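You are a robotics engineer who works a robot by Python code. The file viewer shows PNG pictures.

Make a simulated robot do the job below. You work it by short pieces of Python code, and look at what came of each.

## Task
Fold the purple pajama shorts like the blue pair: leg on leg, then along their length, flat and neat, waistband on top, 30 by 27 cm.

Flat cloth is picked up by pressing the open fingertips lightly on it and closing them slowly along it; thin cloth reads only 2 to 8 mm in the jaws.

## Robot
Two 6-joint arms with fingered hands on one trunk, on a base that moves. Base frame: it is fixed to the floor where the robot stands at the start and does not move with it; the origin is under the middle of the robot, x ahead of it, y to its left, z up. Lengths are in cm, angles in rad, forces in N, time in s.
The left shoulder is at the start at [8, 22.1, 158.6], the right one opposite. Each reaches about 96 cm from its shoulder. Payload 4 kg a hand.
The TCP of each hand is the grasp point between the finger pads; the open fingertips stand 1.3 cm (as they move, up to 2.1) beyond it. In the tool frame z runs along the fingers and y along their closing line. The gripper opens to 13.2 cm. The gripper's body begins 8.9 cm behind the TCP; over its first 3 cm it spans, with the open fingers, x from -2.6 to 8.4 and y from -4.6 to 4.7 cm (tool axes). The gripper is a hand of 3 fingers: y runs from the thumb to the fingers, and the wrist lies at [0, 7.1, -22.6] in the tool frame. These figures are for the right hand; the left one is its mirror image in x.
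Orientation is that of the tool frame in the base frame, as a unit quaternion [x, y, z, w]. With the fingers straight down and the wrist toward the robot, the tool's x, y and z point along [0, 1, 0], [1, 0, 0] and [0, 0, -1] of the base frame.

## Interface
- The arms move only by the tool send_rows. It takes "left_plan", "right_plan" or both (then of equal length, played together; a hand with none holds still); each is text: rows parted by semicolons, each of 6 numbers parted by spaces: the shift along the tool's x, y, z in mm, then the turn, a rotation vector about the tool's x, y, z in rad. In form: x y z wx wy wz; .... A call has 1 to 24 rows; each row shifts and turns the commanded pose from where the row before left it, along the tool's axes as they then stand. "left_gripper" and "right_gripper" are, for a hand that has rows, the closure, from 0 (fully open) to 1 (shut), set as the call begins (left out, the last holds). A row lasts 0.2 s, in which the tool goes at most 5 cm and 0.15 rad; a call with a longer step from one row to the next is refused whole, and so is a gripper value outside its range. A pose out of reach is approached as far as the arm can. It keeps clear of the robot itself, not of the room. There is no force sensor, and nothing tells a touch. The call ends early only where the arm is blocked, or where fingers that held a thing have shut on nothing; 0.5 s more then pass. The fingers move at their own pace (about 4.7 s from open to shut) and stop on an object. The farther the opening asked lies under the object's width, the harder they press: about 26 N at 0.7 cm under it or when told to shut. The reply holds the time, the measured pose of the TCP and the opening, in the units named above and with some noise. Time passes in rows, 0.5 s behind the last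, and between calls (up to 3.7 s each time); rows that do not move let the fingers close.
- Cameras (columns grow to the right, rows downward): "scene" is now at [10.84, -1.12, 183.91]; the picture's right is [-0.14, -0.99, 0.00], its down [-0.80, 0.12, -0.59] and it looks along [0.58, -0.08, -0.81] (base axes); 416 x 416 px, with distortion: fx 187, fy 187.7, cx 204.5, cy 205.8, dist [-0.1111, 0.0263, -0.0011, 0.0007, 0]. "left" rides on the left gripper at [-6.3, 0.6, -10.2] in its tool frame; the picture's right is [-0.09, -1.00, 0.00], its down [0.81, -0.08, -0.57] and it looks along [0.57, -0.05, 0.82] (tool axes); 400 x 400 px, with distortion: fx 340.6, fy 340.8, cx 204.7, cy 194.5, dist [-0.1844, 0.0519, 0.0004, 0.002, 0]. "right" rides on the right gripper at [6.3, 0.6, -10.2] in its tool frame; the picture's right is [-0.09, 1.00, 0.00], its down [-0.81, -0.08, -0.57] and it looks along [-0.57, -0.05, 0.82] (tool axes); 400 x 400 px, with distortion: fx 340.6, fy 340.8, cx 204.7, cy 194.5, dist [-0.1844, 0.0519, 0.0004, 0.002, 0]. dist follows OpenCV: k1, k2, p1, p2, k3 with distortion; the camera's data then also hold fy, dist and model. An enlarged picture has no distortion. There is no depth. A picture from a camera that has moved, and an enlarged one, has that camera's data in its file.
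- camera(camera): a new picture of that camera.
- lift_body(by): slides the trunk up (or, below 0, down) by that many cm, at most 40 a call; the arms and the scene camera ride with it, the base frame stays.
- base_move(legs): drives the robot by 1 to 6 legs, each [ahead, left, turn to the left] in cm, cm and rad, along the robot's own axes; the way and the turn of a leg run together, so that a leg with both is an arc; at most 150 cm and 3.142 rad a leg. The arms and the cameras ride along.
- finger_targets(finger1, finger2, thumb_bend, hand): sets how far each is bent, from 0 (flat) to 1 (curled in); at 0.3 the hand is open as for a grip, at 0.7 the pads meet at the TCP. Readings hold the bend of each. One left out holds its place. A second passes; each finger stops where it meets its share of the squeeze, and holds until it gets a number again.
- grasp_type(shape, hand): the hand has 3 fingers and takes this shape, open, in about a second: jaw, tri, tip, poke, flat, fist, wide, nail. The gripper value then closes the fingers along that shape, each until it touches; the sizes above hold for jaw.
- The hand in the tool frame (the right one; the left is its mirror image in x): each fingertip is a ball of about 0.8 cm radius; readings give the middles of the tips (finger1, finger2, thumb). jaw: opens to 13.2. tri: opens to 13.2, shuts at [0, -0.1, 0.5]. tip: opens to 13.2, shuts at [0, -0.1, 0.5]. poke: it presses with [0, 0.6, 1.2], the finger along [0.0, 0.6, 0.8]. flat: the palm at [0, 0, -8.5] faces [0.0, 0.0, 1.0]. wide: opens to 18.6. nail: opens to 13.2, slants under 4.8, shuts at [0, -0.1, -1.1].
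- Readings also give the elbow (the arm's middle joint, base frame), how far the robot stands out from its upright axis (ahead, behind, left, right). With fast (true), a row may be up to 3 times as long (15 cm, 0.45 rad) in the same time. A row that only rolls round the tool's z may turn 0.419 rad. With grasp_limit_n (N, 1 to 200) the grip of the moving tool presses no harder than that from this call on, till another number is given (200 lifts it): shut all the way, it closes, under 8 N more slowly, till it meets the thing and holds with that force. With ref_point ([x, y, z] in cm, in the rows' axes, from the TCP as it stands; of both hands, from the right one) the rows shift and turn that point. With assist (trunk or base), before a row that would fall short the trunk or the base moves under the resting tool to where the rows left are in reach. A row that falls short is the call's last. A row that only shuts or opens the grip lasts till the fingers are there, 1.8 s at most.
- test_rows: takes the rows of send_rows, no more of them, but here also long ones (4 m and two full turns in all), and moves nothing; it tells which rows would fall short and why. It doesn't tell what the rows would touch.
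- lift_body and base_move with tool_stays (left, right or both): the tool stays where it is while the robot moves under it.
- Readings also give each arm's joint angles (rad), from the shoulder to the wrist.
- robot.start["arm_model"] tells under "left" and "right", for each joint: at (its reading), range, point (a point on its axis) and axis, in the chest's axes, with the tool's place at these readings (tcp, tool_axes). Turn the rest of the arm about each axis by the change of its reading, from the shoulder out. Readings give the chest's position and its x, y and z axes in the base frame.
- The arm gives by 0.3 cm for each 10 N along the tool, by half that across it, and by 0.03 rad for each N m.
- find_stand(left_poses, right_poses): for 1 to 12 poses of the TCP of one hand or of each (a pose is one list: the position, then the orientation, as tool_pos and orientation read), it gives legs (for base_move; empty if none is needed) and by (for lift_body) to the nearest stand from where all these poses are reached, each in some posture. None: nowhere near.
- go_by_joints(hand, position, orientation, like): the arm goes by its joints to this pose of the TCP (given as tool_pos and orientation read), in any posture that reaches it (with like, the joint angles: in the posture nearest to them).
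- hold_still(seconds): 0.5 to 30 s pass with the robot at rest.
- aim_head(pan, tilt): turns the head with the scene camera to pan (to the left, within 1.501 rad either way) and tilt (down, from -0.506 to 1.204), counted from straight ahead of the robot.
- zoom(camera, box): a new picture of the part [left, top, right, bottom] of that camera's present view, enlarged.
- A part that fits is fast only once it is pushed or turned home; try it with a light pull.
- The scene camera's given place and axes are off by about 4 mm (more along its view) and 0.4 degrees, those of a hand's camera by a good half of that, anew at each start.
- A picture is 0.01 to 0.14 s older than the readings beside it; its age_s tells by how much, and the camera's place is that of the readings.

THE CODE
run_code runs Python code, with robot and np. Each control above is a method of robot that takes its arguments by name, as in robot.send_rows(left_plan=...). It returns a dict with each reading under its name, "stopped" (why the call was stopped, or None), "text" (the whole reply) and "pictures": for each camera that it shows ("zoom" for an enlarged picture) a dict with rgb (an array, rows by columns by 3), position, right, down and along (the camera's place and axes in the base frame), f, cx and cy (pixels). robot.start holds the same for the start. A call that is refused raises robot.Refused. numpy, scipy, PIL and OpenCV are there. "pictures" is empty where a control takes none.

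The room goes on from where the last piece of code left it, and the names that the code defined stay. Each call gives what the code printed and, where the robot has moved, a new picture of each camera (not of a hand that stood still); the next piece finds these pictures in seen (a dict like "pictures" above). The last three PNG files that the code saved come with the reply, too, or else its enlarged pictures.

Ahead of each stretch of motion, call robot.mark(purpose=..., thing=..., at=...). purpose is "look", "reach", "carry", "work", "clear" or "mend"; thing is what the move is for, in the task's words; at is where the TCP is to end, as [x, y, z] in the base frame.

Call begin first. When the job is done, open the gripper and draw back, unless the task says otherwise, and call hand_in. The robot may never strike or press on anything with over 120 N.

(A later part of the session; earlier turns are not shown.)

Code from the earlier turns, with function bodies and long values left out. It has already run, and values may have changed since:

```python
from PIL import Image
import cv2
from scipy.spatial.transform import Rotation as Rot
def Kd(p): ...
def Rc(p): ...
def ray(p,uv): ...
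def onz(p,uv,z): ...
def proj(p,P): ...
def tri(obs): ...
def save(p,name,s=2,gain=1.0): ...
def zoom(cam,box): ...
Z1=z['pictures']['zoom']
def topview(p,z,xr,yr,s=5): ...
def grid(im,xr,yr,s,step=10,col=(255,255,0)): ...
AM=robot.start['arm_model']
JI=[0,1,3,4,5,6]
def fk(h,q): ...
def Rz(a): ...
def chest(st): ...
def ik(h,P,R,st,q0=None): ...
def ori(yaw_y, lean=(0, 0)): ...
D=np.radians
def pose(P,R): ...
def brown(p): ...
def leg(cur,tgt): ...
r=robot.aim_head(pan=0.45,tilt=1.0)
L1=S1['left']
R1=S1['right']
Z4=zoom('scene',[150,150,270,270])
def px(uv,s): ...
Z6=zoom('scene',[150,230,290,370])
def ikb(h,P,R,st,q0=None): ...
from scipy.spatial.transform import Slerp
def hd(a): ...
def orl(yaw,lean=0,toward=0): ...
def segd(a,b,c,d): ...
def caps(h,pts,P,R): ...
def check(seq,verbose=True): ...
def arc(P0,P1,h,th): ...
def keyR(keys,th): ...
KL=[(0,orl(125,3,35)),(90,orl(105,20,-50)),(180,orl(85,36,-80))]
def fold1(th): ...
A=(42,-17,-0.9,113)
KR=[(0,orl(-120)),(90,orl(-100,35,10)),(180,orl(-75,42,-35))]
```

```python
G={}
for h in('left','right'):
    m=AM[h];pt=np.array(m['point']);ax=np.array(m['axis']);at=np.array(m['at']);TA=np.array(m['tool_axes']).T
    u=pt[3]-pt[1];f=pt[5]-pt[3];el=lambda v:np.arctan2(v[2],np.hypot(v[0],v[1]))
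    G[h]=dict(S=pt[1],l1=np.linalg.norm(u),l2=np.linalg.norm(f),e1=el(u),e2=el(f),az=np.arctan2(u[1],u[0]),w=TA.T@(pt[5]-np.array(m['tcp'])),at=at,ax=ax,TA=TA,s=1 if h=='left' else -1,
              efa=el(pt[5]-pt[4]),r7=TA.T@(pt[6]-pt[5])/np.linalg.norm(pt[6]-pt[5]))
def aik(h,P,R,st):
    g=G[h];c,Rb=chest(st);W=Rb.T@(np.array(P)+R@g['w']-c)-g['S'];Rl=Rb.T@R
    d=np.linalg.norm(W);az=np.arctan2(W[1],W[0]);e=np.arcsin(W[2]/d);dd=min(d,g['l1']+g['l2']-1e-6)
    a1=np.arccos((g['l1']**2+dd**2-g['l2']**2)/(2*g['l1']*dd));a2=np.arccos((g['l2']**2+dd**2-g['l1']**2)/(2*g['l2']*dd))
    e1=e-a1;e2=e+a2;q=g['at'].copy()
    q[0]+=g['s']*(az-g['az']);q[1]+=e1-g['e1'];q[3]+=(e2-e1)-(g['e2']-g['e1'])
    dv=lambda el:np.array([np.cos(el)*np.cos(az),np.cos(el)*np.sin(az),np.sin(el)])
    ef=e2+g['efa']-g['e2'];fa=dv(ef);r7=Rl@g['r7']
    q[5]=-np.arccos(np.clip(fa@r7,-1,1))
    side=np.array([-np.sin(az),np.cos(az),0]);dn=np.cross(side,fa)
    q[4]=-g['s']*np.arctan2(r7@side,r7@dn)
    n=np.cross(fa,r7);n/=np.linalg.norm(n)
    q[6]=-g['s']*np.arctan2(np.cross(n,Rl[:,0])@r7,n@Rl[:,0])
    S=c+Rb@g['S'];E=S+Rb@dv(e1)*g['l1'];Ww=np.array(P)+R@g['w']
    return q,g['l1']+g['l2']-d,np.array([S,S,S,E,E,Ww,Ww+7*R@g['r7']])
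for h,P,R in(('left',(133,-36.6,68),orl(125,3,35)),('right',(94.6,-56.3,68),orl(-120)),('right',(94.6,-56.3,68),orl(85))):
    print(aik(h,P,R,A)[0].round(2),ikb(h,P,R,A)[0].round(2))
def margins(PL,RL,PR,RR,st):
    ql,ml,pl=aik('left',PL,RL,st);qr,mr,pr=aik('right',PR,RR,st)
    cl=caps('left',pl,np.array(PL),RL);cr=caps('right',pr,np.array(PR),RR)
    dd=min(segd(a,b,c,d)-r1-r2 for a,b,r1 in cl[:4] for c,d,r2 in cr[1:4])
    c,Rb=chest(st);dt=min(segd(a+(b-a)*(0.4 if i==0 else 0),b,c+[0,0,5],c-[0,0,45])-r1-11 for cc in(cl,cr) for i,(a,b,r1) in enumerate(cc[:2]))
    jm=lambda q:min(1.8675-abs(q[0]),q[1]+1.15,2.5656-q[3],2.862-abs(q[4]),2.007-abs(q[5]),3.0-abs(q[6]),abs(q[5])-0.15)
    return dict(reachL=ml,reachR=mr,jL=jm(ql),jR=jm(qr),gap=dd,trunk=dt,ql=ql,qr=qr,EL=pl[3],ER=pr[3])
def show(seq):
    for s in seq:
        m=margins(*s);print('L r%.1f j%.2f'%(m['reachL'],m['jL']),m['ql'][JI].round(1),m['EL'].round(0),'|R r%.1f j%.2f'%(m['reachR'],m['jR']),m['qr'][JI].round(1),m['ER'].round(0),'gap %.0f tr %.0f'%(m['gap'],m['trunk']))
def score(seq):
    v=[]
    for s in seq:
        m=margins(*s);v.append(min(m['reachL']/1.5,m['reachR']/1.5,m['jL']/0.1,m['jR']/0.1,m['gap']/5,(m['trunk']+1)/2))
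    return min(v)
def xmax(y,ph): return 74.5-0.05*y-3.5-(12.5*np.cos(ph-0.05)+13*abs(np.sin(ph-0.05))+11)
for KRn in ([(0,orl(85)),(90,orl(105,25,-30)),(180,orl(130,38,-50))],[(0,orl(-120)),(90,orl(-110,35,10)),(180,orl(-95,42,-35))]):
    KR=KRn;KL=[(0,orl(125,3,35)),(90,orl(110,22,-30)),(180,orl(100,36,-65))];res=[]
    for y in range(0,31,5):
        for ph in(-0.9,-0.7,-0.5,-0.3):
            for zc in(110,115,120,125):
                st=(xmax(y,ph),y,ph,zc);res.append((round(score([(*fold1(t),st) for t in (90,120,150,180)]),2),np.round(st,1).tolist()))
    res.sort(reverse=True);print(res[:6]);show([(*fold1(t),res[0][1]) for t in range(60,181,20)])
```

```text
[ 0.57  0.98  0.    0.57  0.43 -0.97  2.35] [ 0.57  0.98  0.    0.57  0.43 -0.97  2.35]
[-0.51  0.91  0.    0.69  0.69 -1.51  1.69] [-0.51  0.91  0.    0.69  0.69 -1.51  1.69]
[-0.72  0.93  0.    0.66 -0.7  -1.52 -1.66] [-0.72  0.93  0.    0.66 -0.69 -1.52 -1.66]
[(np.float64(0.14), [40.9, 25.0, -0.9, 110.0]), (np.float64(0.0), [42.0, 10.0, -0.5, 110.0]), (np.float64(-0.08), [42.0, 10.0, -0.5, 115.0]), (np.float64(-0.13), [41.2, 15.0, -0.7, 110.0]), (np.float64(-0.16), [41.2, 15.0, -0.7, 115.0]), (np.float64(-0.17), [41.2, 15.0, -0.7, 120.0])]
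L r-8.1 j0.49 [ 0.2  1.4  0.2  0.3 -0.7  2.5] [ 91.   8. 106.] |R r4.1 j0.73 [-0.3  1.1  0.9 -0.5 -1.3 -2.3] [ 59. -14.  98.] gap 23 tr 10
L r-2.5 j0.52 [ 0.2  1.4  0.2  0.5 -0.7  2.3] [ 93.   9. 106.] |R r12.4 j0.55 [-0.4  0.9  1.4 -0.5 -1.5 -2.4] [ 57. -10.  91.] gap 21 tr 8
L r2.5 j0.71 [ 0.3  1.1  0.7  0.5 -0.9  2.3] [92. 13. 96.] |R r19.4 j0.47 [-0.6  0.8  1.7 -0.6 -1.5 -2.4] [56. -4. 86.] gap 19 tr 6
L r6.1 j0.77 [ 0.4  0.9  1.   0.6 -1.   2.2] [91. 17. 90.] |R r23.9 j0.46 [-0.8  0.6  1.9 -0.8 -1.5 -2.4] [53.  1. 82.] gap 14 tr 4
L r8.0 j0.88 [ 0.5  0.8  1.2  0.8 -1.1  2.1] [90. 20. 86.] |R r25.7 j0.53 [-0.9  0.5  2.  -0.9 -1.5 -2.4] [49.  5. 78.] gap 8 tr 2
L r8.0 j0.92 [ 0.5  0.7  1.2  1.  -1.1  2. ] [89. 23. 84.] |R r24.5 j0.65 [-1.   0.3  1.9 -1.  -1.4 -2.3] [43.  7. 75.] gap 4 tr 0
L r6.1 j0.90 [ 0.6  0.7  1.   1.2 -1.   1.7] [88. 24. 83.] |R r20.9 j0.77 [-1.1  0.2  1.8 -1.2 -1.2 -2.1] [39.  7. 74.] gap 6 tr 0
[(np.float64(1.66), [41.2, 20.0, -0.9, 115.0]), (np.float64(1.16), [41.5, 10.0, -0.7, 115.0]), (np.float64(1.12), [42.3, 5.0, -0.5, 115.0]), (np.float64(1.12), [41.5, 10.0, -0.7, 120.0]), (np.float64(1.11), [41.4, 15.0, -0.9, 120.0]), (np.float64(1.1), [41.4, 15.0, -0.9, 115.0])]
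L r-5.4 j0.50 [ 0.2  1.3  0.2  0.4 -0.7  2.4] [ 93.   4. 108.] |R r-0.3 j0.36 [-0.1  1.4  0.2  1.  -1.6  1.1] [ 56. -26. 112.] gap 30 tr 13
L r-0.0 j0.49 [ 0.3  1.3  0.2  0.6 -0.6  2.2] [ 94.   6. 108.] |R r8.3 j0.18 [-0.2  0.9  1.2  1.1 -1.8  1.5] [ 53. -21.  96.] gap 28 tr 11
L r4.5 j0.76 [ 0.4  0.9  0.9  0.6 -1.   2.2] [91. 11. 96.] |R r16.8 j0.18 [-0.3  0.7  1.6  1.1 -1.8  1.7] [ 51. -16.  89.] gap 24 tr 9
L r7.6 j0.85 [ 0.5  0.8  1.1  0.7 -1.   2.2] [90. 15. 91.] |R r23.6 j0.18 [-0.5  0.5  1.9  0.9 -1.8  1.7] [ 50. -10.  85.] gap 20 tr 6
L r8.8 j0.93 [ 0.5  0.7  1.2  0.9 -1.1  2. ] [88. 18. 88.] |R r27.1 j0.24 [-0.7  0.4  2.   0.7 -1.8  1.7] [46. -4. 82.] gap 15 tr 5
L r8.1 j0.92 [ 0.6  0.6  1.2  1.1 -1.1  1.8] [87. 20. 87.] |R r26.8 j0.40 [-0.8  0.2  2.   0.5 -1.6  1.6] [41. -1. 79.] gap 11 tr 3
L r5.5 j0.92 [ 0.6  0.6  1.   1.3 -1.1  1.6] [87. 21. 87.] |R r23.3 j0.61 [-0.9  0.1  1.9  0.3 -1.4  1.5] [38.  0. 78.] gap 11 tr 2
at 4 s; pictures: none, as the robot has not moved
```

```python
def meas(r,h): return np.array(r[h+'_tool_pos'],float),Rot.from_quat(r[h+'_orientation']).as_matrix()
def stand(r): b=r['robot x, y, heading'];return (b[0],b[1],b[2],r['chest position'][2])
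def rows(p0,poses):
    P,R=p0;out=[]
    for Q,S in poses:
        d=R.T@(np.array(Q)-P)*10;w=Rot.from_matrix(R.T@S).as_rotvec()
        out.append(' '.join('%.2f'%x for x in d)+' '+' '.join('%.5f'%x for x in w));P,R=np.array(Q,float),S
    return '; '.join(out)
def ease(n,k=0.25):
    t=(np.arange(n)+.5)/n;v=np.minimum(1,np.minimum(t,1-t)/k+0.15) if k>0 else np.ones(n)
    return np.cumsum(v)/v.sum()
def line(p0,p1,n,k=0.25):
    sl=Slerp([0,1],Rot.from_matrix([p0[1],p1[1]]))
    return [(np.array(p0[0])+(np.array(p1[0])-np.array(p0[0]))*s,sl(min(s,1)).as_matrix()) for s in ease(n,k)]
CMD={}
def sync(r):
    for h in('left','right'): CMD[h]=meas(r,h)
def brief(r):
    print('t',r['time'],'stopped',r['stopped'],'stand',stand(r))
    for h in('left','right'):
        P,R=meas(r,h);e=P-CMD[h][0];w=Rot.from_matrix(R@CMD[h][1].T).as_rotvec()
        print(' ',h,P,'err',e.round(2),w.round(3),'open',r[h+'_grip_width'],r[h+'_fingertips'],r[h+'_bend'],r[h+'_joint angles'])
def go(L=None,R=None,test=False,**kw):
    global last
    if L: kw['left_plan']=rows(CMD['left'],L)
    if R: kw['right_plan']=rows(CMD['right'],R)
    if test:
        t=robot.test_rows(**{k:v for k,v in kw.items() if k.endswith('_plan')});print(t['text']);return t
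    r=robot.send_rows(**kw)
    if L: CMD['left']=(np.array(L[-1][0],float),L[-1][1])
    if R: CMD['right']=(np.array(R[-1][0],float),R[-1][1])
    last=r;brief(r);return r
robot.mark(purpose='reach',thing='purple pajama shorts',at=[124,-37,95])
lg=leg(r['robot x, y, heading'],(41.5,-17,-0.9));print(lg)
r=robot.base_move(legs=[lg]);sync(r);brief(r);last=r
def yawof(R): return np.degrees(np.arctan2(R[1,1],R[0,1]))
y0=yawof(CMD['left'][1]);ss=ease(24,0.08)
PLh=np.array([124,-37,95.]);PRh=np.array([86,-56,93.])
Lp=[(CMD['left'][0]+(PLh-CMD['left'][0])*s,orl(y0+(122-y0)*s,14*s,20)) for s in ss]
Rp=line(CMD['right'],(PRh,orl(-120,20,-10)),24)
show([(*a,*b,stand(r)) for a,b in list(zip(Lp,Rp))[::4]+[(Lp[-1],Rp[-1])]])
show([(*Lp[-1],*Rp[-1],(*stand(r)[:3],zc)) for zc in (140,125)])
go(Lp,Rp,test=True)
```

```text
[5.77, 1.85, -0.316]
t 6.2 stopped None stand (41.86, -17.51, -0.91, 158.6)
  left [ 88.19 -52.87  91.11] err [0. 0. 0.] [0. 0. 0.] open 13.2 [[-1.21, 7.48, 0.49], [1.13, 7.47, 0.45], [0.0, -7.48, 0.41]] [0.3, 0.3, 0.3] [-0.138, 0.66, 0.0, 0.489, 0.091, -1.841, 0.131]
  right [ 48.31 -66.34  86.44] err [0. 0. 0.] [0. 0. 0.] open 13.2 [[1.24, 7.38, 0.57], [-1.19, 7.36, 0.52], [-0.05, -7.53, 0.41]] [0.3, 0.3, 0.3] [0.077, 0.147, 0.0, 1.152, -0.052, -1.993, -0.08]
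L r0.5 j0.20 [-0.1  0.7  0.4  0.1 -1.8  0.2] [ 78. -33. 132.] |R r7.3 j0.02 [ 0.1  0.2  1.1 -0.  -2.  -0.1] [ 35. -46. 122.] gap 31 tr 8
L r1.1 j0.22 [ 0.1  0.6  0.6  0.3 -1.8  0.5] [ 81. -29. 131.] |R r7.0 j0.03 [-0.   0.2  1.1  0.2 -2.   0.2] [ 36. -46. 123.] gap 35 tr 8
L r2.0 j0.34 [ 0.2  0.6  0.7  0.5 -1.7  0.9] [ 82. -26. 129.] |R r6.6 j0.12 [-0.1  0.2  1.1  0.4 -1.9  0.5] [ 38. -47. 123.] gap 34 tr 8
L r3.0 j0.55 [ 0.3  0.5  0.8  0.6 -1.5  1.2] [ 83. -23. 128.] |R r6.0 j0.29 [-0.2  0.3  1.   0.6 -1.7  0.7] [ 40. -47. 124.] gap 33 tr 7
L r3.5 j0.84 [ 0.4  0.5  0.8  0.6 -1.2  1.5] [ 84. -21. 128.] |R r5.3 j0.53 [-0.3  0.3  1.   0.8 -1.5  0.9] [ 43. -47. 125.] gap 32 tr 7
L r3.1 j0.67 [ 0.5  0.5  0.8  0.5 -0.8  1.9] [ 85. -20. 128.] |R r4.2 j0.79 [-0.4  0.4  0.9  0.9 -1.2  1.1] [ 46. -46. 126.] gap 30 tr 6
L r2.3 j0.44 [ 0.5  0.6  0.7  0.4 -0.6  2.2] [ 86. -20. 129.] |R r3.7 j0.88 [-0.4  0.4  0.9  0.9 -1.1  1.1] [ 47. -46. 126.] gap 30 tr 6
L r11.7 j0.56 [ 0.5  0.5  1.4  0.3 -1.2  2.4] [ 84. -19. 109.] |R r14.3 j0.50 [-0.4  0.4  1.5  0.8 -1.5  1.6] [ 45. -45. 107.] gap 25 tr 6
L r15.8 j0.47 [ 0.5  0.7  1.6  0.2 -1.5  2.5] [ 89. -21.  98.] |R r19.5 j0.24 [-0.4  0.5  1.7  0.8 -1.8  1.9] [ 49. -48.  95.] gap 24 tr 7
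every row is in reach
left fingertips at the last pose, as now bent (base frame): [[121.1, -29.8, 94.6], [119.1, -31.0, 94.0], [127.9, -43.1, 95.2]]
right fingertips at the last pose, as now bent (base frame): [[83.5, -62.9, 92.1], [81.6, -61.7, 91.3], [89.7, -49.3, 93.5]]
at 6 s; pictures: scene, right, left
```

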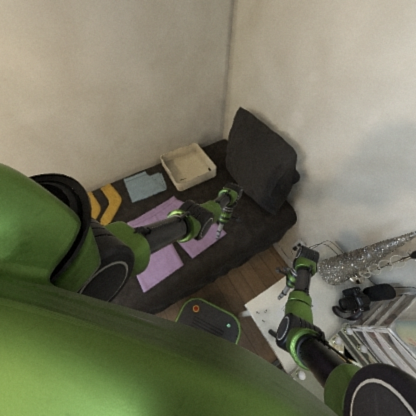

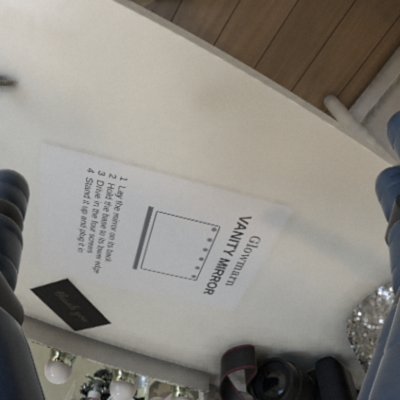

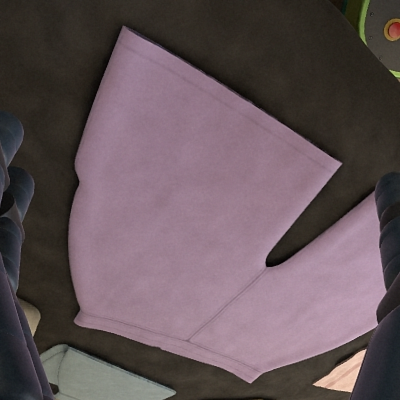

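```python
S2=dict(seen);L2=S2['left'];save(L2,'a.png',2.5,1.3)
ZH=zoom('left',[100,5,200,105]);save(ZH,'b.png',2,1.4)
r=go(Lp,Rp,left_gripper=0.55,right_gripper=0.55)
S3={c:robot.camera(camera=c)['pictures'][c] for c in('left','right')}
robot.mark(purpose='reach',thing='purple pajama shorts',at=[124,-37,83])
r=robot.lift_body(by=-34,tool_stays='both');brief(r)
r=robot.lift_body(by=-11.5);sync(r);brief(r);last=r
```

```text
t 12.2 stopped None stand (41.87, -17.5, -0.91, 158.6)
  left [123.81 -36.71  95.22] err [-0.19  0.29  0.22] [ 0.001  0.002 -0.003] open 5.86 [[-1.23, 3.66, 0.51], [1.19, 3.71, 0.58], [-0.04, -3.73, 0.45]] [0.52, 0.52, 0.52] [0.487, 0.546, 0.0, 0.792, 0.415, -0.628, 2.206]
  right [ 85.88 -55.8   93.06] err [-0.12  0.2   0.06] [-0.     0.004  0.006] open 5.94 [[1.22, 3.77, 0.44], [-1.18, 3.84, 0.59], [-0.01, -3.93, 0.39]] [0.52, 0.52, 0.52] [-0.431, 0.41, 0.0, 0.911, 0.906, -1.138, 1.171]
t 17.7 stopped None stand (41.87, -17.5, -0.91, 124.85)
  left [123.8  -36.72  95.28] err [-0.2   0.28  0.28] [ 0.001  0.002 -0.003] open 5.86 [[-1.23, 3.66, 0.51], [1.19, 3.71, 0.58], [-0.04, -3.73, 0.45]] [0.52, 0.52, 0.52] [0.487, 0.677, 0.0, 1.592, 0.239, -1.518, 2.536]
  right [ 85.89 -55.79  93.13] err [-0.11  0.21  0.13] [-0.     0.004  0.006] open 5.94 [[1.22, 3.77, 0.44], [-1.18, 3.84, 0.59], [-0.01, -3.93, 0.39]] [0.52, 0.52, 0.52] [-0.431, 0.527, 0.0, 1.751, 0.822, -1.789, 1.89]
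t 19.7 stopped None stand (41.87, -17.5, -0.91, 113.07)
  left [123.81 -36.72  83.8 ] err [0. 0. 0.] [0. 0. 0.] open 5.86 [[-1.23, 3.66, 0.51], [1.19, 3.71, 0.58], [-0.04, -3.73, 0.45]] [0.52, 0.52, 0.52] [0.487, 0.681, 0.0, 1.593, 0.239, -1.522, 2.538]
  right [ 85.94 -55.77  81.67] err [0. 0. 0.] [0. 0. 0.] open 5.94 [[1.22, 3.77, 0.44], [-1.18, 3.84, 0.59], [-0.01, -3.93, 0.39]] [0.52, 0.52, 0.52] [-0.433, 0.534, 0.0, 1.751, 0.822, -1.792, 1.894]
at 20 s; pictures: scene, right, left, a.png, b.png
```

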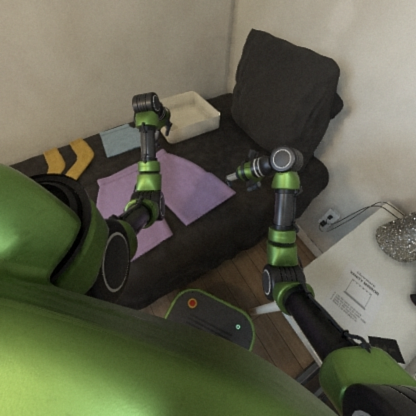

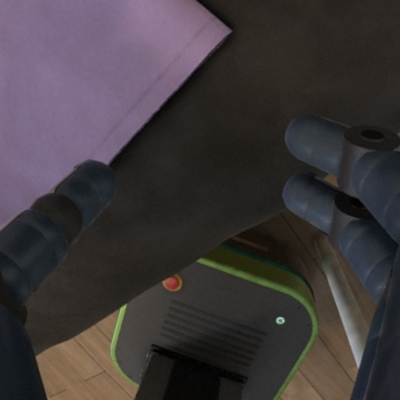

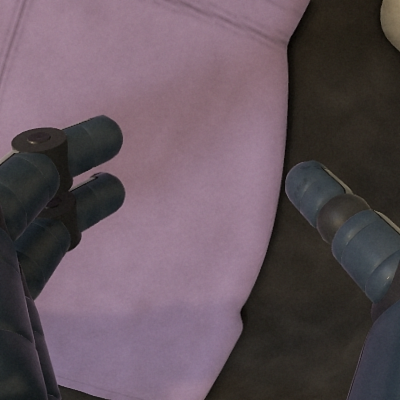

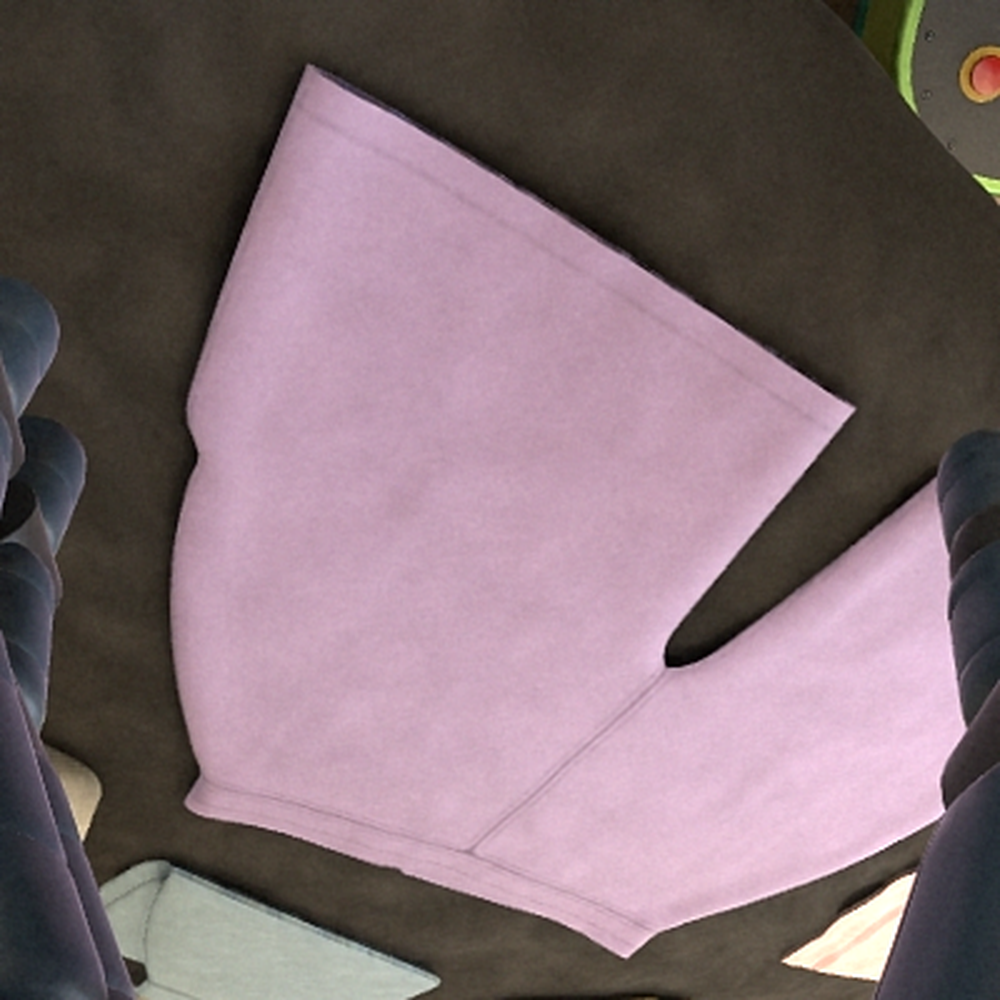

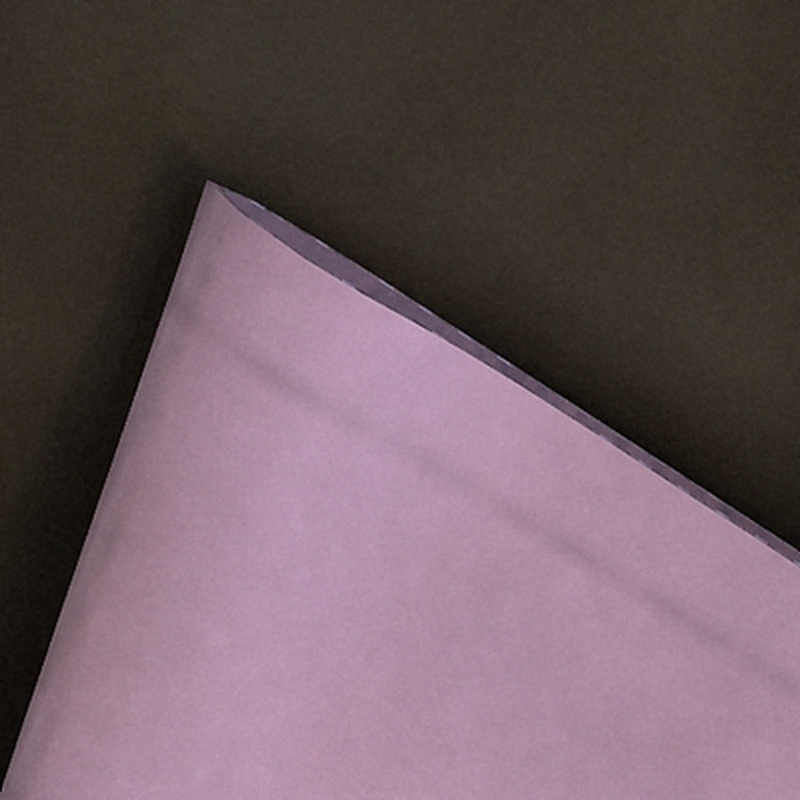

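```python
S4=dict(seen)
def pair(a,b,name,s=2.4,g=1.4):
    im=np.hstack([cv2.resize(np.clip(p['rgb']*g,0,255).astype(np.uint8),None,fx=s,fy=s,interpolation=cv2.INTER_CUBIC) for p in(a,b)]);Image.fromarray(im).save(name)
save(S3['left'],'a.png',2.5,1.4);save(S3['right'],'b.png',2.5,1.4)
pair(S4['left'],S4['right'],'c.png',2,1.5)
```

```text
at 20 s; pictures: a.png, b.png, c.png
```

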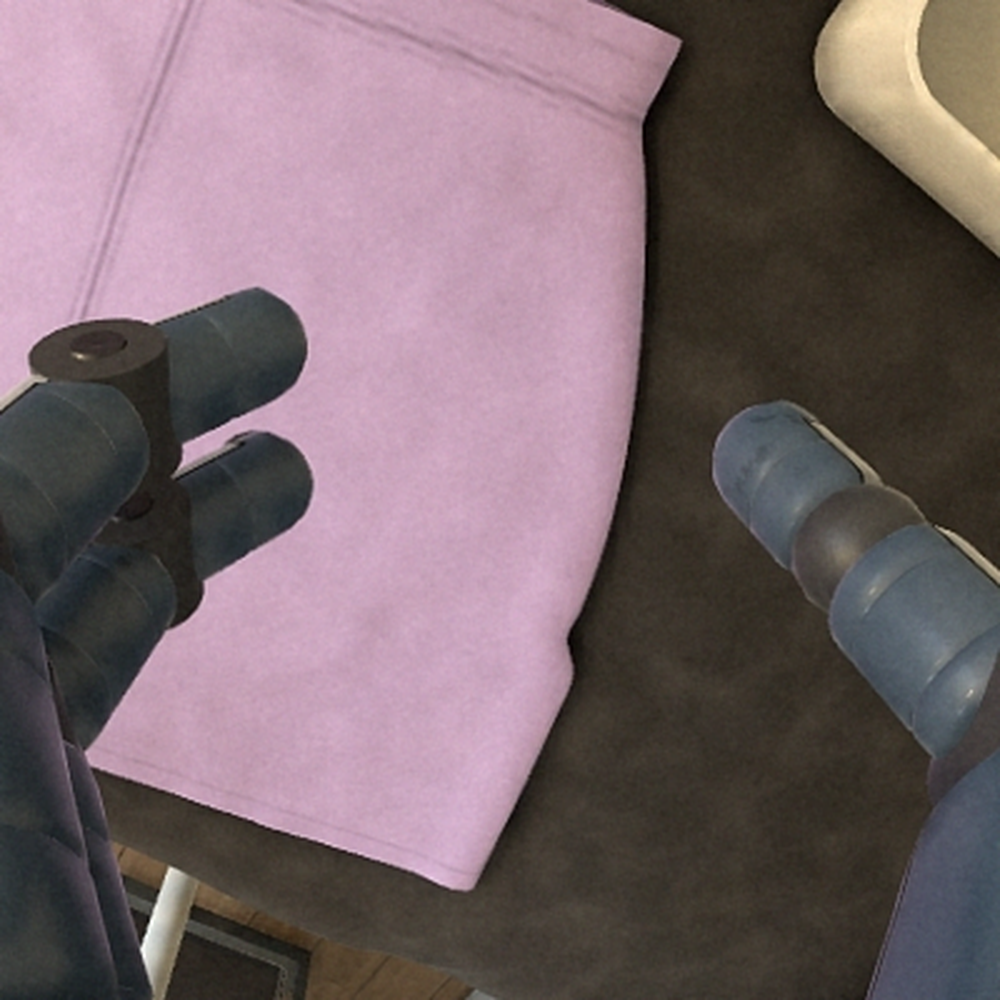

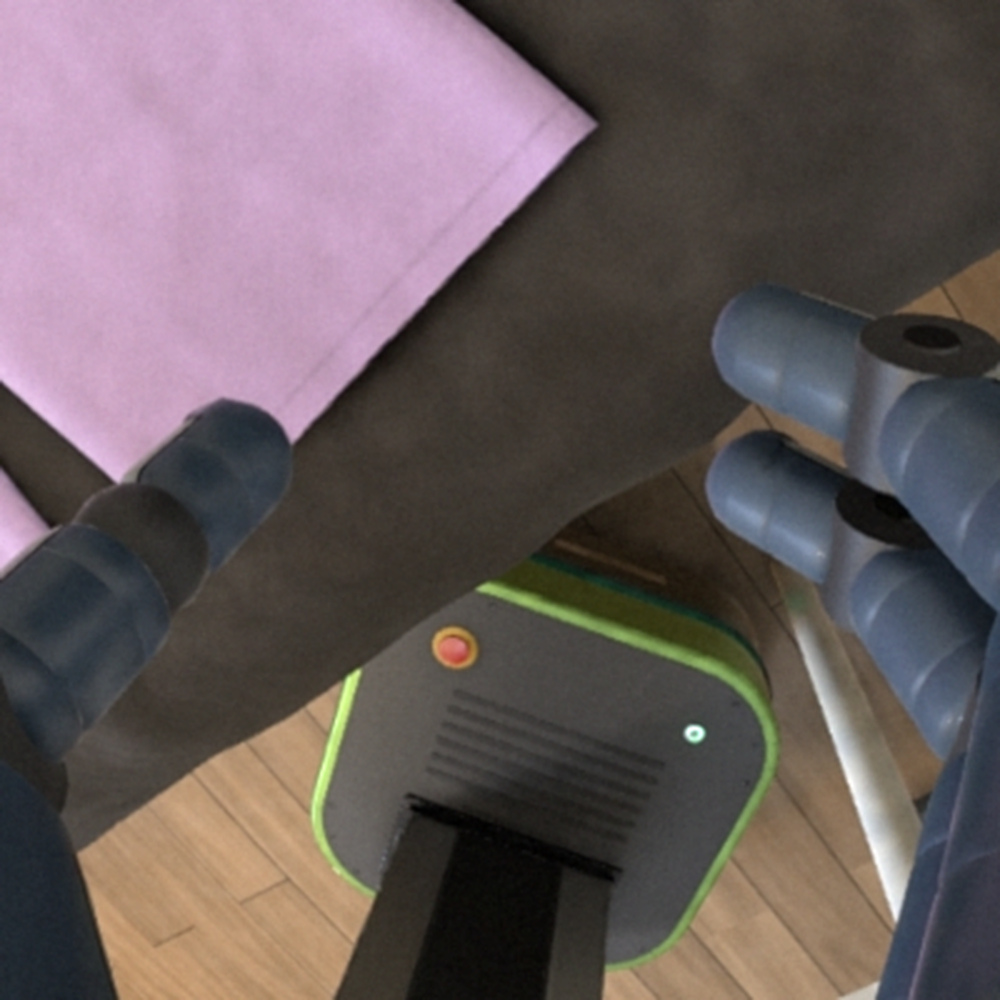

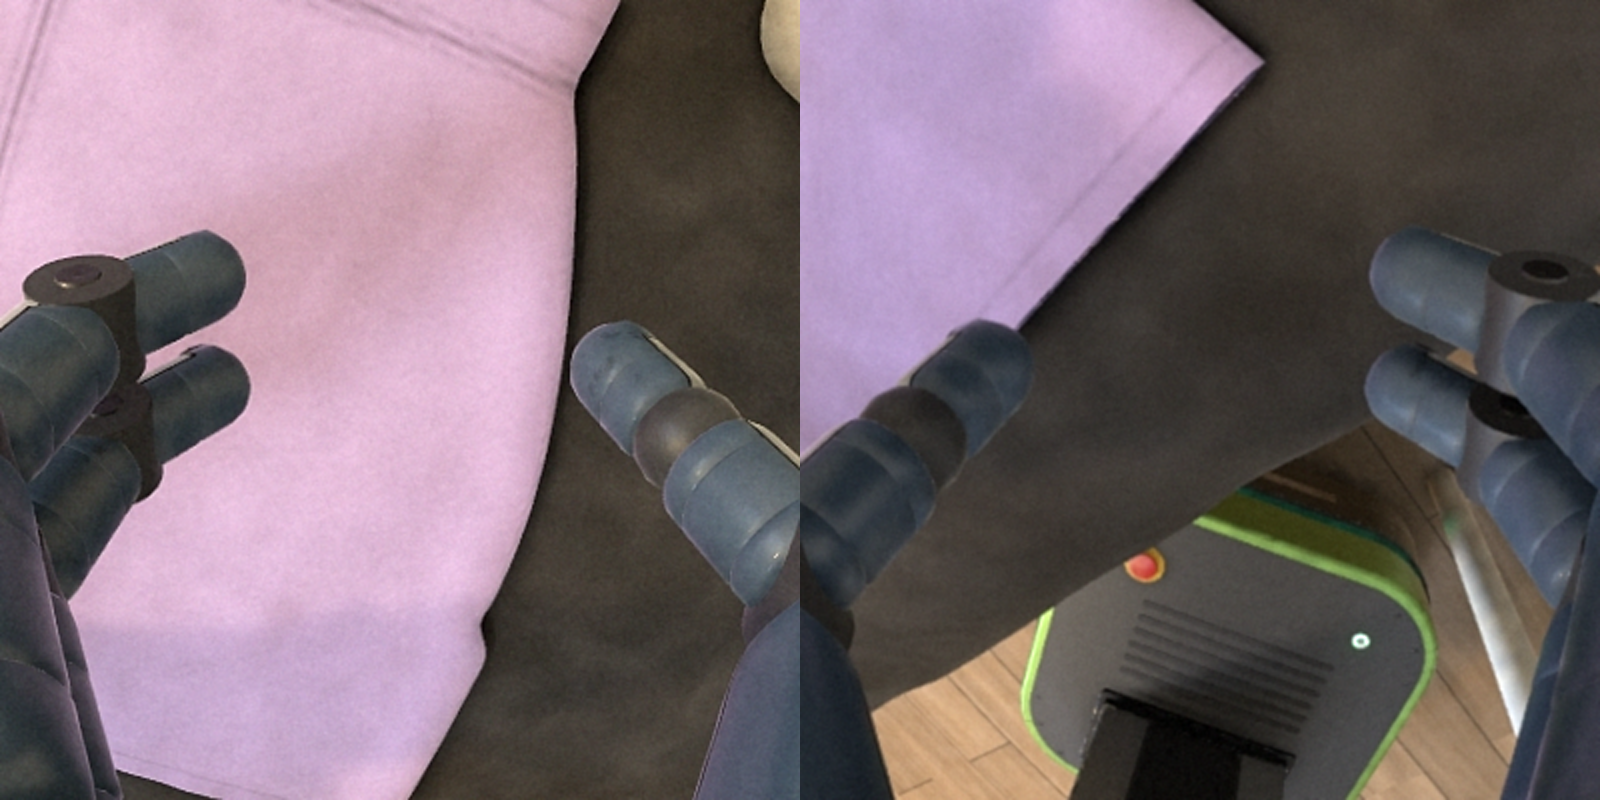

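```python
L3,R3,L4,R4=S3['left'],S3['right'],S4['left'],S4['right']
O2={'HRo':[(L2,px((308,65),2.5)),(R3,px((598,125),2.5)),(R4,px((465,62),2)),(L3,px((473,889),2.5))],
'WR':[(L2,px((185,806),2.5)),(L3,px((682,40),2.5))],
'WRb':[(L2,px((201,772),2.5)),(L3,px((643,121),2.5)),(L4,px((578,82),2))],
'notch':[(L2,px((198,456),2.5)),(L3,px((567,639),2.5)),(L4,px((481,623),2))],
'HRi':[(L2,px((855,408),2.5)),(L1,px((646,99),2.5))],
'CR':[(L2,px((666,666),2.5)),(L1,px((357,420),2.5))],
'WL':[(L2,px((627,957),2.5)),(L1,px((268,839),2.5))],
'seam':[(L2,px((471,852),2.5)),(L1,px((94,641),2.5))]}
for k,o in O2.items():
    X,e=tri(o);print(k,X.round(2),e,[onz(p,uv,66.6)[:2].round(1).tolist() for p,uv in o])
print(tri(O2['HRo'][1:3]),tri(O2['WRb'][1:3]),tri(O2['notch'][1:3]))
print('tray',onz(L3,px((816,70),2.5),66.5).round(1),onz(L3,px((918,40),2.5),75).round(1))
print('bed sil R3',[[onz(R3,px(uv,2.5),h).round(1).tolist() for h in(66,58)] for uv in[(100,835),(300,705),(480,585),(700,445),(990,255)]])
xr,yr=(80,145),(-70,0)
Image.fromarray(np.hstack([grid(np.clip(topview(p,66.8,xr,yr,11)*1.4,0,255).astype(np.uint8),xr,yr,11,5) for p in(L2,L3)])).save('a.png')
```

```text
HRo [ 92.   -59.73  67.67] [0.06, 0.04, 0.02, 0.01] [[92.2, -59.9], [92.1, -59.7], [92.2, -59.8], [91.1, -60.4]]
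WR [136.52 -38.8   67.76] [0.02, 0.02] [[138.3, -38.1], [136.8, -39.0]]
WRb [132.98 -39.71  67.08] [0.05, 0.12, 0.15] [[133.6, -39.4], [132.9, -39.8], [133.2, -39.8]]
notch [110.11 -53.16  67.27] [0.01, 0.06, 0.05] [[110.6, -53.1], [109.8, -53.5], [109.8, -53.6]]
HRi [ 86.43 -31.85  66.97] [0.05, 0.05] [[86.5, -31.6], [86.4, -31.8]]
CR [104.29 -24.92  66.77] [0.0, 0.0] [[104.4, -24.8], [104.4, -24.8]]
WL [1.2939e+02 2.0000e-02 6.8250e+01] [0.08, 0.08] [[131.8, 3.0], [131.3, 1.9]]
seam [126.78 -20.29  67.28] [0.03, 0.03] [[127.7, -19.5], [127.5, -19.9]]
(array([ 91.93637658, -59.69129687,  68.17440347]), [0.02, 0.02]) (array([132.58447193, -39.35777726,  69.13045677]), [0.09, 0.09]) (array([109.95589381, -53.3509747 ,  66.95188562]), [0.04, 0.04])
tray [139.9 -44.7  66.5] [140.5 -44.8  75. ]
bed sil R3 [[[74.8, -10.4, 66.0], [72.2, -0.3, 58.0]], [[76.2, -30.1, 66.0], [73.8, -24.2, 58.0]], [[77.1, -43.2, 66.0], [75.0, -40.0, 58.0]], [[77.7, -56.1, 66.0], [75.7, -55.5, 58.0]], [[78.5, -71.4, 66.0], [76.6, -73.9, 58.0]]]
at 20 s; pictures: a.png
```

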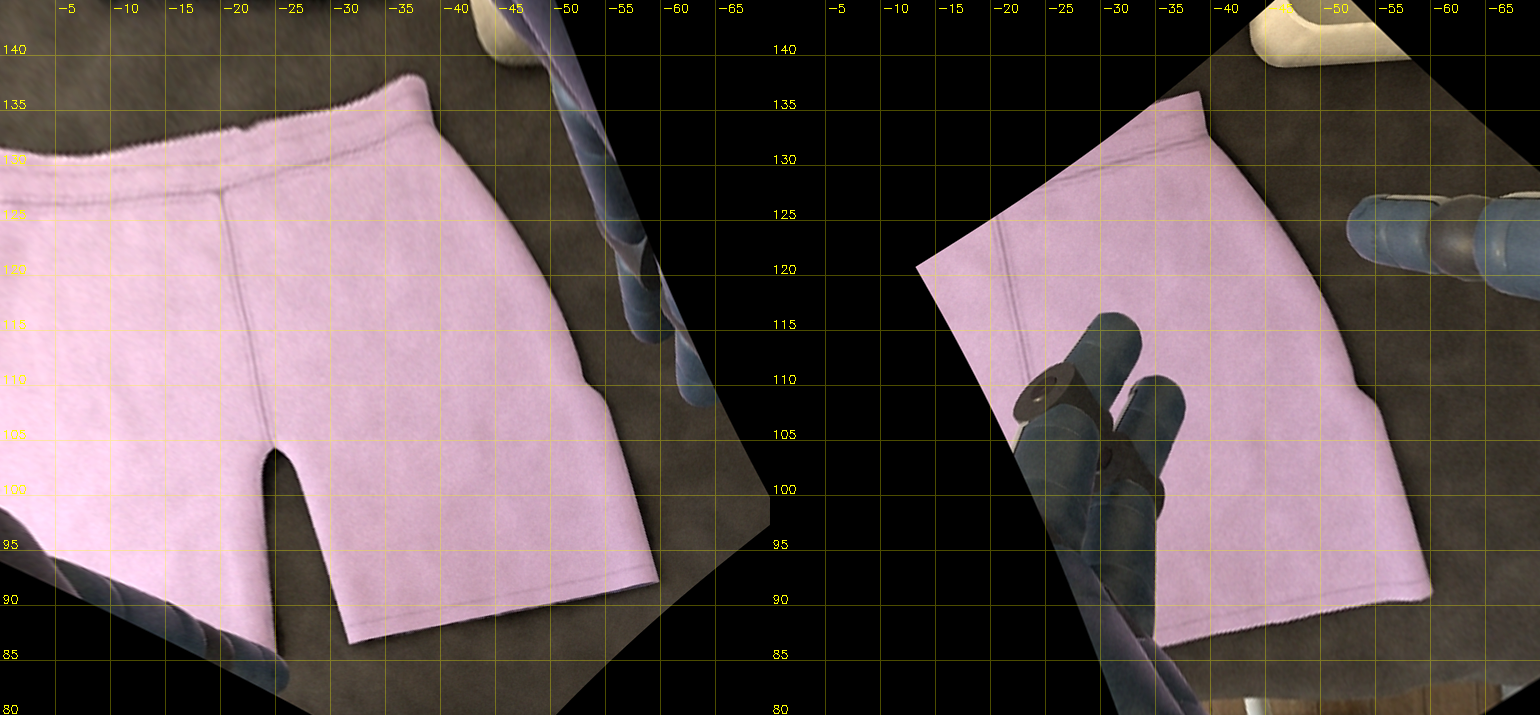

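```python
GL=np.array([133.3,-37.8,68.2]);GR=np.array([95.3,-57.1,68.2]);RL0=orl(120,6,30);RR0=orl(-88)
st=stand(last)
show([(GL,RL0,GR,RR0,st),(GL+[0,0,2],RL0,GR+[0,0,2],RR0,st)])
def curve(p0,p1,n,k=0.25,zp=1.0):
    out=[];sl=Slerp([0,1],Rot.from_matrix([p0[1],p1[1]]))
    for s in ease(n,k):
        s=min(s,1);sh=1-(1-s)**zp;P=np.array(p0[0])+(np.array(p1[0])-np.array(p0[0]))*np.array([sh,sh,s]);out.append((P,sl(sh).as_matrix()))
    return out
Lp=curve(CMD['left'],(GL+[0,0,2],RL0),10,zp=1.4);Rp=curve(CMD['right'],(GR+[0,0,2],RR0),10,zp=1.4)
show([(*a,*b,st) for a,b in list(zip(Lp,Rp))[::2]])
t=go(Lp,Rp,test=True)
if 'every row is in reach' in t['text']:
    robot.mark(purpose='reach',thing='right side edge of the purple pajama shorts',at=GL.tolist())
    r=go(Lp,Rp,left_gripper=0.67,right_gripper=0.65)
```

```text
L r1.1 j0.75 [ 0.6  1.   0.6  0.4 -1.   2.3] [ 96. -21.  95.] |R r-2.7 j0.32 [-0.5  1.2  0.2  0.6 -1.7  1.1] [ 63. -51. 102.] gap 27 tr 7
L r1.7 j0.71 [ 0.6  1.   0.7  0.4 -1.   2.3] [ 95. -21.  95.] |R r-2.1 j0.30 [-0.5  1.2  0.2  0.6 -1.7  1.1] [ 63. -51. 103.] gap 26 tr 7
L r15.4 j0.47 [ 0.5  0.7  1.5  0.2 -1.5  2.5] [ 89. -21.  87.] |R r18.5 j0.21 [-0.4  0.6  1.7  0.8 -1.8  1.9] [ 50. -48.  83.] gap 24 tr 7
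L r11.7 j0.51 [ 0.5  0.7  1.4  0.3 -1.4  2.5] [ 90. -21.  88.] |R r12.7 j0.15 [-0.5  0.7  1.4  0.8 -1.9  1.7] [ 53. -49.  86.] gap 24 tr 7
L r7.8 j0.56 [ 0.5  0.8  1.2  0.3 -1.3  2.4] [ 92. -21.  90.] |R r6.6 j0.12 [-0.5  0.8  1.1  0.8 -1.9  1.5] [ 57. -50.  91.] gap 25 tr 7
L r4.4 j0.63 [ 0.6  0.9  0.9  0.4 -1.2  2.4] [ 94. -21.  92.] |R r1.5 j0.19 [-0.5  1.   0.6  0.7 -1.8  1.3] [ 61. -51.  97.] gap 25 tr 7
L r2.0 j0.70 [ 0.6  1.   0.7  0.4 -1.1  2.3] [ 95. -21.  95.] |R r-1.7 j0.31 [-0.5  1.2  0.2  0.6 -1.7  1.1] [ 63. -51. 103.] gap 26 tr 7
right hand would fall short: row 9, 10 (row 9: the arm is stretched; short by 1.3 cm and 0.035 rad; the last pose is in reach with the trunk moved by -10.0 cm; with assist the robot looks for a place from which the rows are in reach)
left fingertips at the last pose, as now bent (base frame): [[132.5, -34.0, 69.7], [130.5, -35.2, 69.5], [135.3, -41.1, 69.7]]
right fingertips at the last pose, as now bent (base frame): [[96.6, -61.0, 69.6], [94.2, -61.0, 69.6], [95.2, -53.3, 69.7]]
at 20 s; pictures: scene
```

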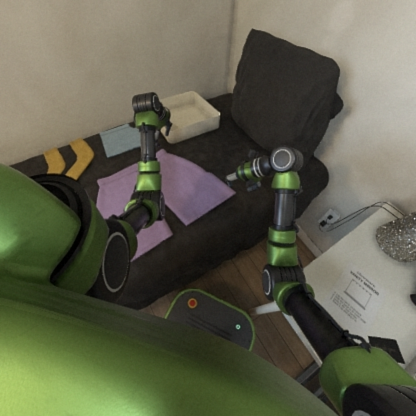

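```python
for yaw in(-95,-102,-110):
    for lean in(4,7,10):
        q,m,_=aik('right',(95,-57.1,68),orl(yaw,lean,yaw+90),st);print(yaw,lean,round(m,1),q.round(2))
```

```text
-95 4 -0.3 [-0.51  1.15  0.    0.21  0.68 -1.56  1.16]
-95 7 0.7 [-0.51  1.01  0.    0.5   0.7  -1.63  1.21]
-95 10 1.7 [-0.5   0.93  0.    0.65  0.71 -1.66  1.22]
-102 4 0.6 [-0.51  1.03  0.    0.46  0.7  -1.58  1.33]
-102 7 1.6 [-0.51  0.94  0.    0.64  0.71 -1.61  1.35]
-102 10 2.6 [-0.51  0.87  0.    0.76  0.72 -1.61  1.35]
-110 4 1.5 [-0.51  0.95  0.    0.62  0.7  -1.55  1.49]
-110 7 2.6 [-0.51  0.88  0.    0.75  0.7  -1.55  1.49]
-110 10 3.6 [-0.51  0.82  0.    0.85  0.71 -1.55  1.49]
at 20 s; pictures: none, as the robot has not moved
```

```python
GR=np.array([95.3,-57.3,68.2]);RR0=orl(-105,6,-15)
Lp=curve(CMD['left'],(GL+[0,0,2],RL0),9,zp=1.4);Rp=curve(CMD['right'],(GR+[0,0,2],RR0),9,zp=1.4)
t=go(Lp,Rp,test=True)
if 'every row is in reach' in t['text']:
    robot.mark(purpose='reach',thing='right side edge of the purple pajama shorts',at=GL.tolist())
    r=go(Lp,Rp,left_gripper=0.66,right_gripper=0.63)
    S5={c:robot.camera(camera=c)['pictures'][c] for c in('left','right')}
    pair(S5['left'],S5['right'],'a.png',2,1.4)
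def tips(r,h):
    P,R=meas(r,h);return np.array([P+R@np.array(t) for t in r[h+'_fingertips']])
print(tips(last,'left').round(2),tips(last,'right').round(2))
```

```text
every row is in reach
left fingertips at the last pose, as now bent (base frame): [[132.6, -34.0, 69.7], [130.5, -35.2, 69.5], [135.3, -41.1, 69.7]]
right fingertips at the last pose, as now bent (base frame): [[95.5, -61.4, 69.7], [93.2, -60.8, 69.5], [96.4, -53.6, 69.7]]
t 22.0 stopped None stand (41.87, -17.5, -0.91, 113.08)
  left [133.33 -37.79  70.07] err [ 0.03  0.01 -0.13] [-0.001  0.001  0.003] open 4.43 [[-1.27, 3.11, 0.62], [1.27, 3.09, 0.58], [0.0, -3.21, 0.34]] [0.56, 0.56, 0.57] [0.56, 0.948, 0.0, 0.691, 0.421, -1.056, 2.306]
  right [ 95.31 -57.4   70.06] err [ 0.01 -0.1  -0.14] [-0.     0.002 -0.001] open 4.86 [[1.24, 3.14, 0.52], [-1.21, 3.19, 0.55], [0.01, -3.36, 0.33]] [0.56, 0.56, 0.55] [-0.503, 0.923, 0.0, 0.738, 0.705, -1.646, 1.456]
[[132.91 -34.43  69.58]
 [130.74 -35.72  69.36]
 [134.97 -40.55  69.73]] [[ 95.74 -60.77  69.67]
 [ 93.37 -60.18  69.39]
 [ 96.23 -54.17  69.73]]
at 22 s; pictures: scene, right, left, a.png
```

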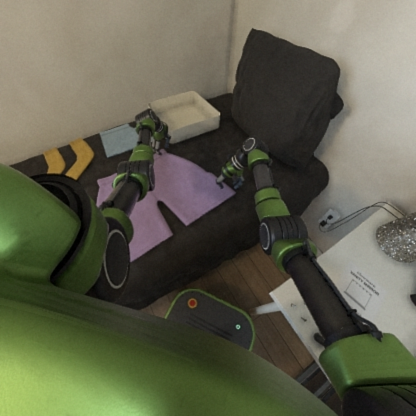

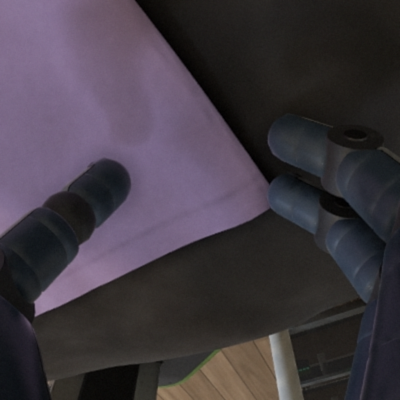

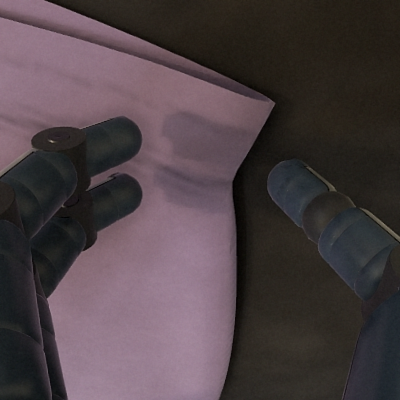

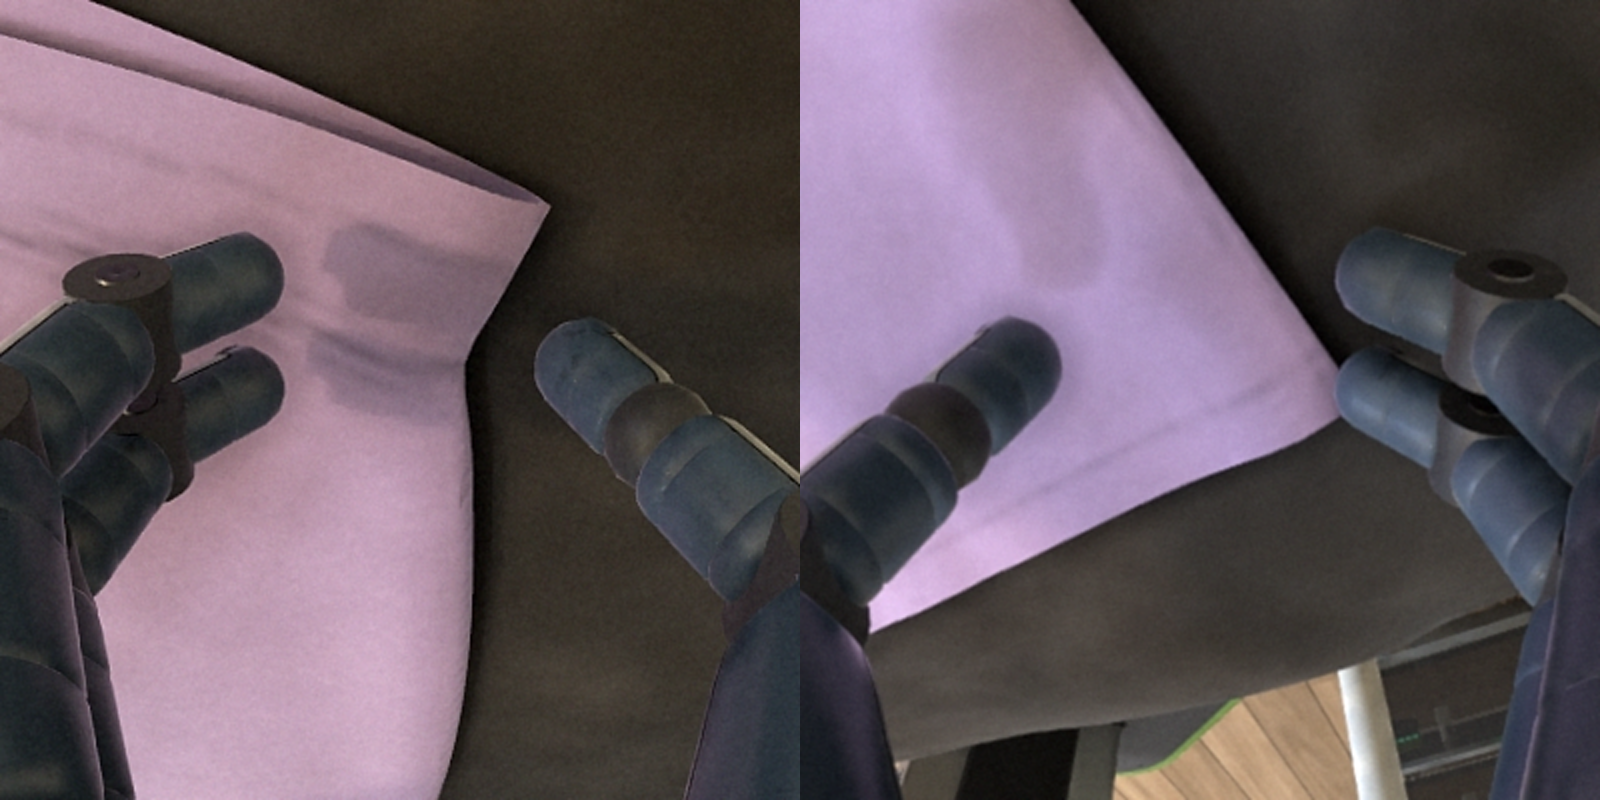

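```python
L5,R5=S5['left'],S5['right']
print(tri(O2['WR']+[(L5,px((550,206),2))]),tri([O2['WR'][1],(L5,px((550,206),2))]))
print(tri(O2['WRb']+[(L5,px((466,364),2))]))
def overlay(p,pts,s=2,g=1.4):
    im=cv2.resize(np.clip(p['rgb']*g,0,255).astype(np.uint8),None,fx=s,fy=s,interpolation=cv2.INTER_CUBIC)
    for P,rad,col in pts:
        c=np.array([np.array(P)+rad*np.array([np.cos(a),np.sin(a),0]) for a in np.linspace(0,2*np.pi,24)])
        cv2.polylines(im,[((proj(p,c)+.5)*s).astype(np.int32)],True,col,1)
    return im
ims=[]
for h,p in(('left',L5),('right',R5)):
    T=tips(last,h);ims.append(overlay(p,[(t,0.8,(0,255,0)) for t in T]+[([t[0],t[1],67.6],0.8,(255,255,0)) for t in T]))
Image.fromarray(np.hstack(ims)).save('a.png')
# bed texture height check, left camera: compare plane-warped views
def ncc_h(pa,pb,xr,yr,hs):
    out=[]
    for h in hs:
        a=topview(pa,h,xr,yr,10).astype(np.float32).mean(2);b=topview(pb,h,xr,yr,10).astype(np.float32).mean(2)
        f=lambda x:cv2.GaussianBlur(x,(0,0),2.5)-cv2.GaussianBlur(x,(0,0),14)
        a,b=f(a),f(b);out.append(float((a*b).sum()/np.sqrt((a*a).sum()*(b*b).sum())))
    return np.round(out,2)
hs=np.arange(65,68.6,0.25);print(hs)
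print(ncc_h(L3,L4,(121,130),(-55,-48),hs));print(ncc_h(R3,R4,(82,88),(-60,-45),hs));print(ncc_h(L2,R4,(81,87.5),(-58,-47),hs))
```

```text
(array([136.56464081, -38.83609819,  67.74540207]), [0.07, 0.03, 0.1]) (array([136.58671091, -38.88598359,  67.67095939]), [0.06, 0.06])
(array([132.8645782 , -39.73855288,  67.27280016]), [0.13, 0.05, 0.22, 0.17])
[65.   65.25 65.5  65.75 66.   66.25 66.5  66.75 67.   67.25 67.5  67.75
 68.   68.25 68.5 ]
[0.49 0.48 0.47 0.44 0.42 0.38 0.34 0.3  0.26 0.22 0.19 0.18 0.19 0.22
 0.25]
[0.35 0.37 0.39 0.4  0.42 0.44 0.45 0.47 0.48 0.49 0.51 0.52 0.53 0.54
 0.55]
[0.07 0.07 0.07 0.08 0.08 0.09 0.09 0.09 0.09 0.09 0.09 0.09 0.1  0.1
 0.1 ]
at 22 s; pictures: a.png
```

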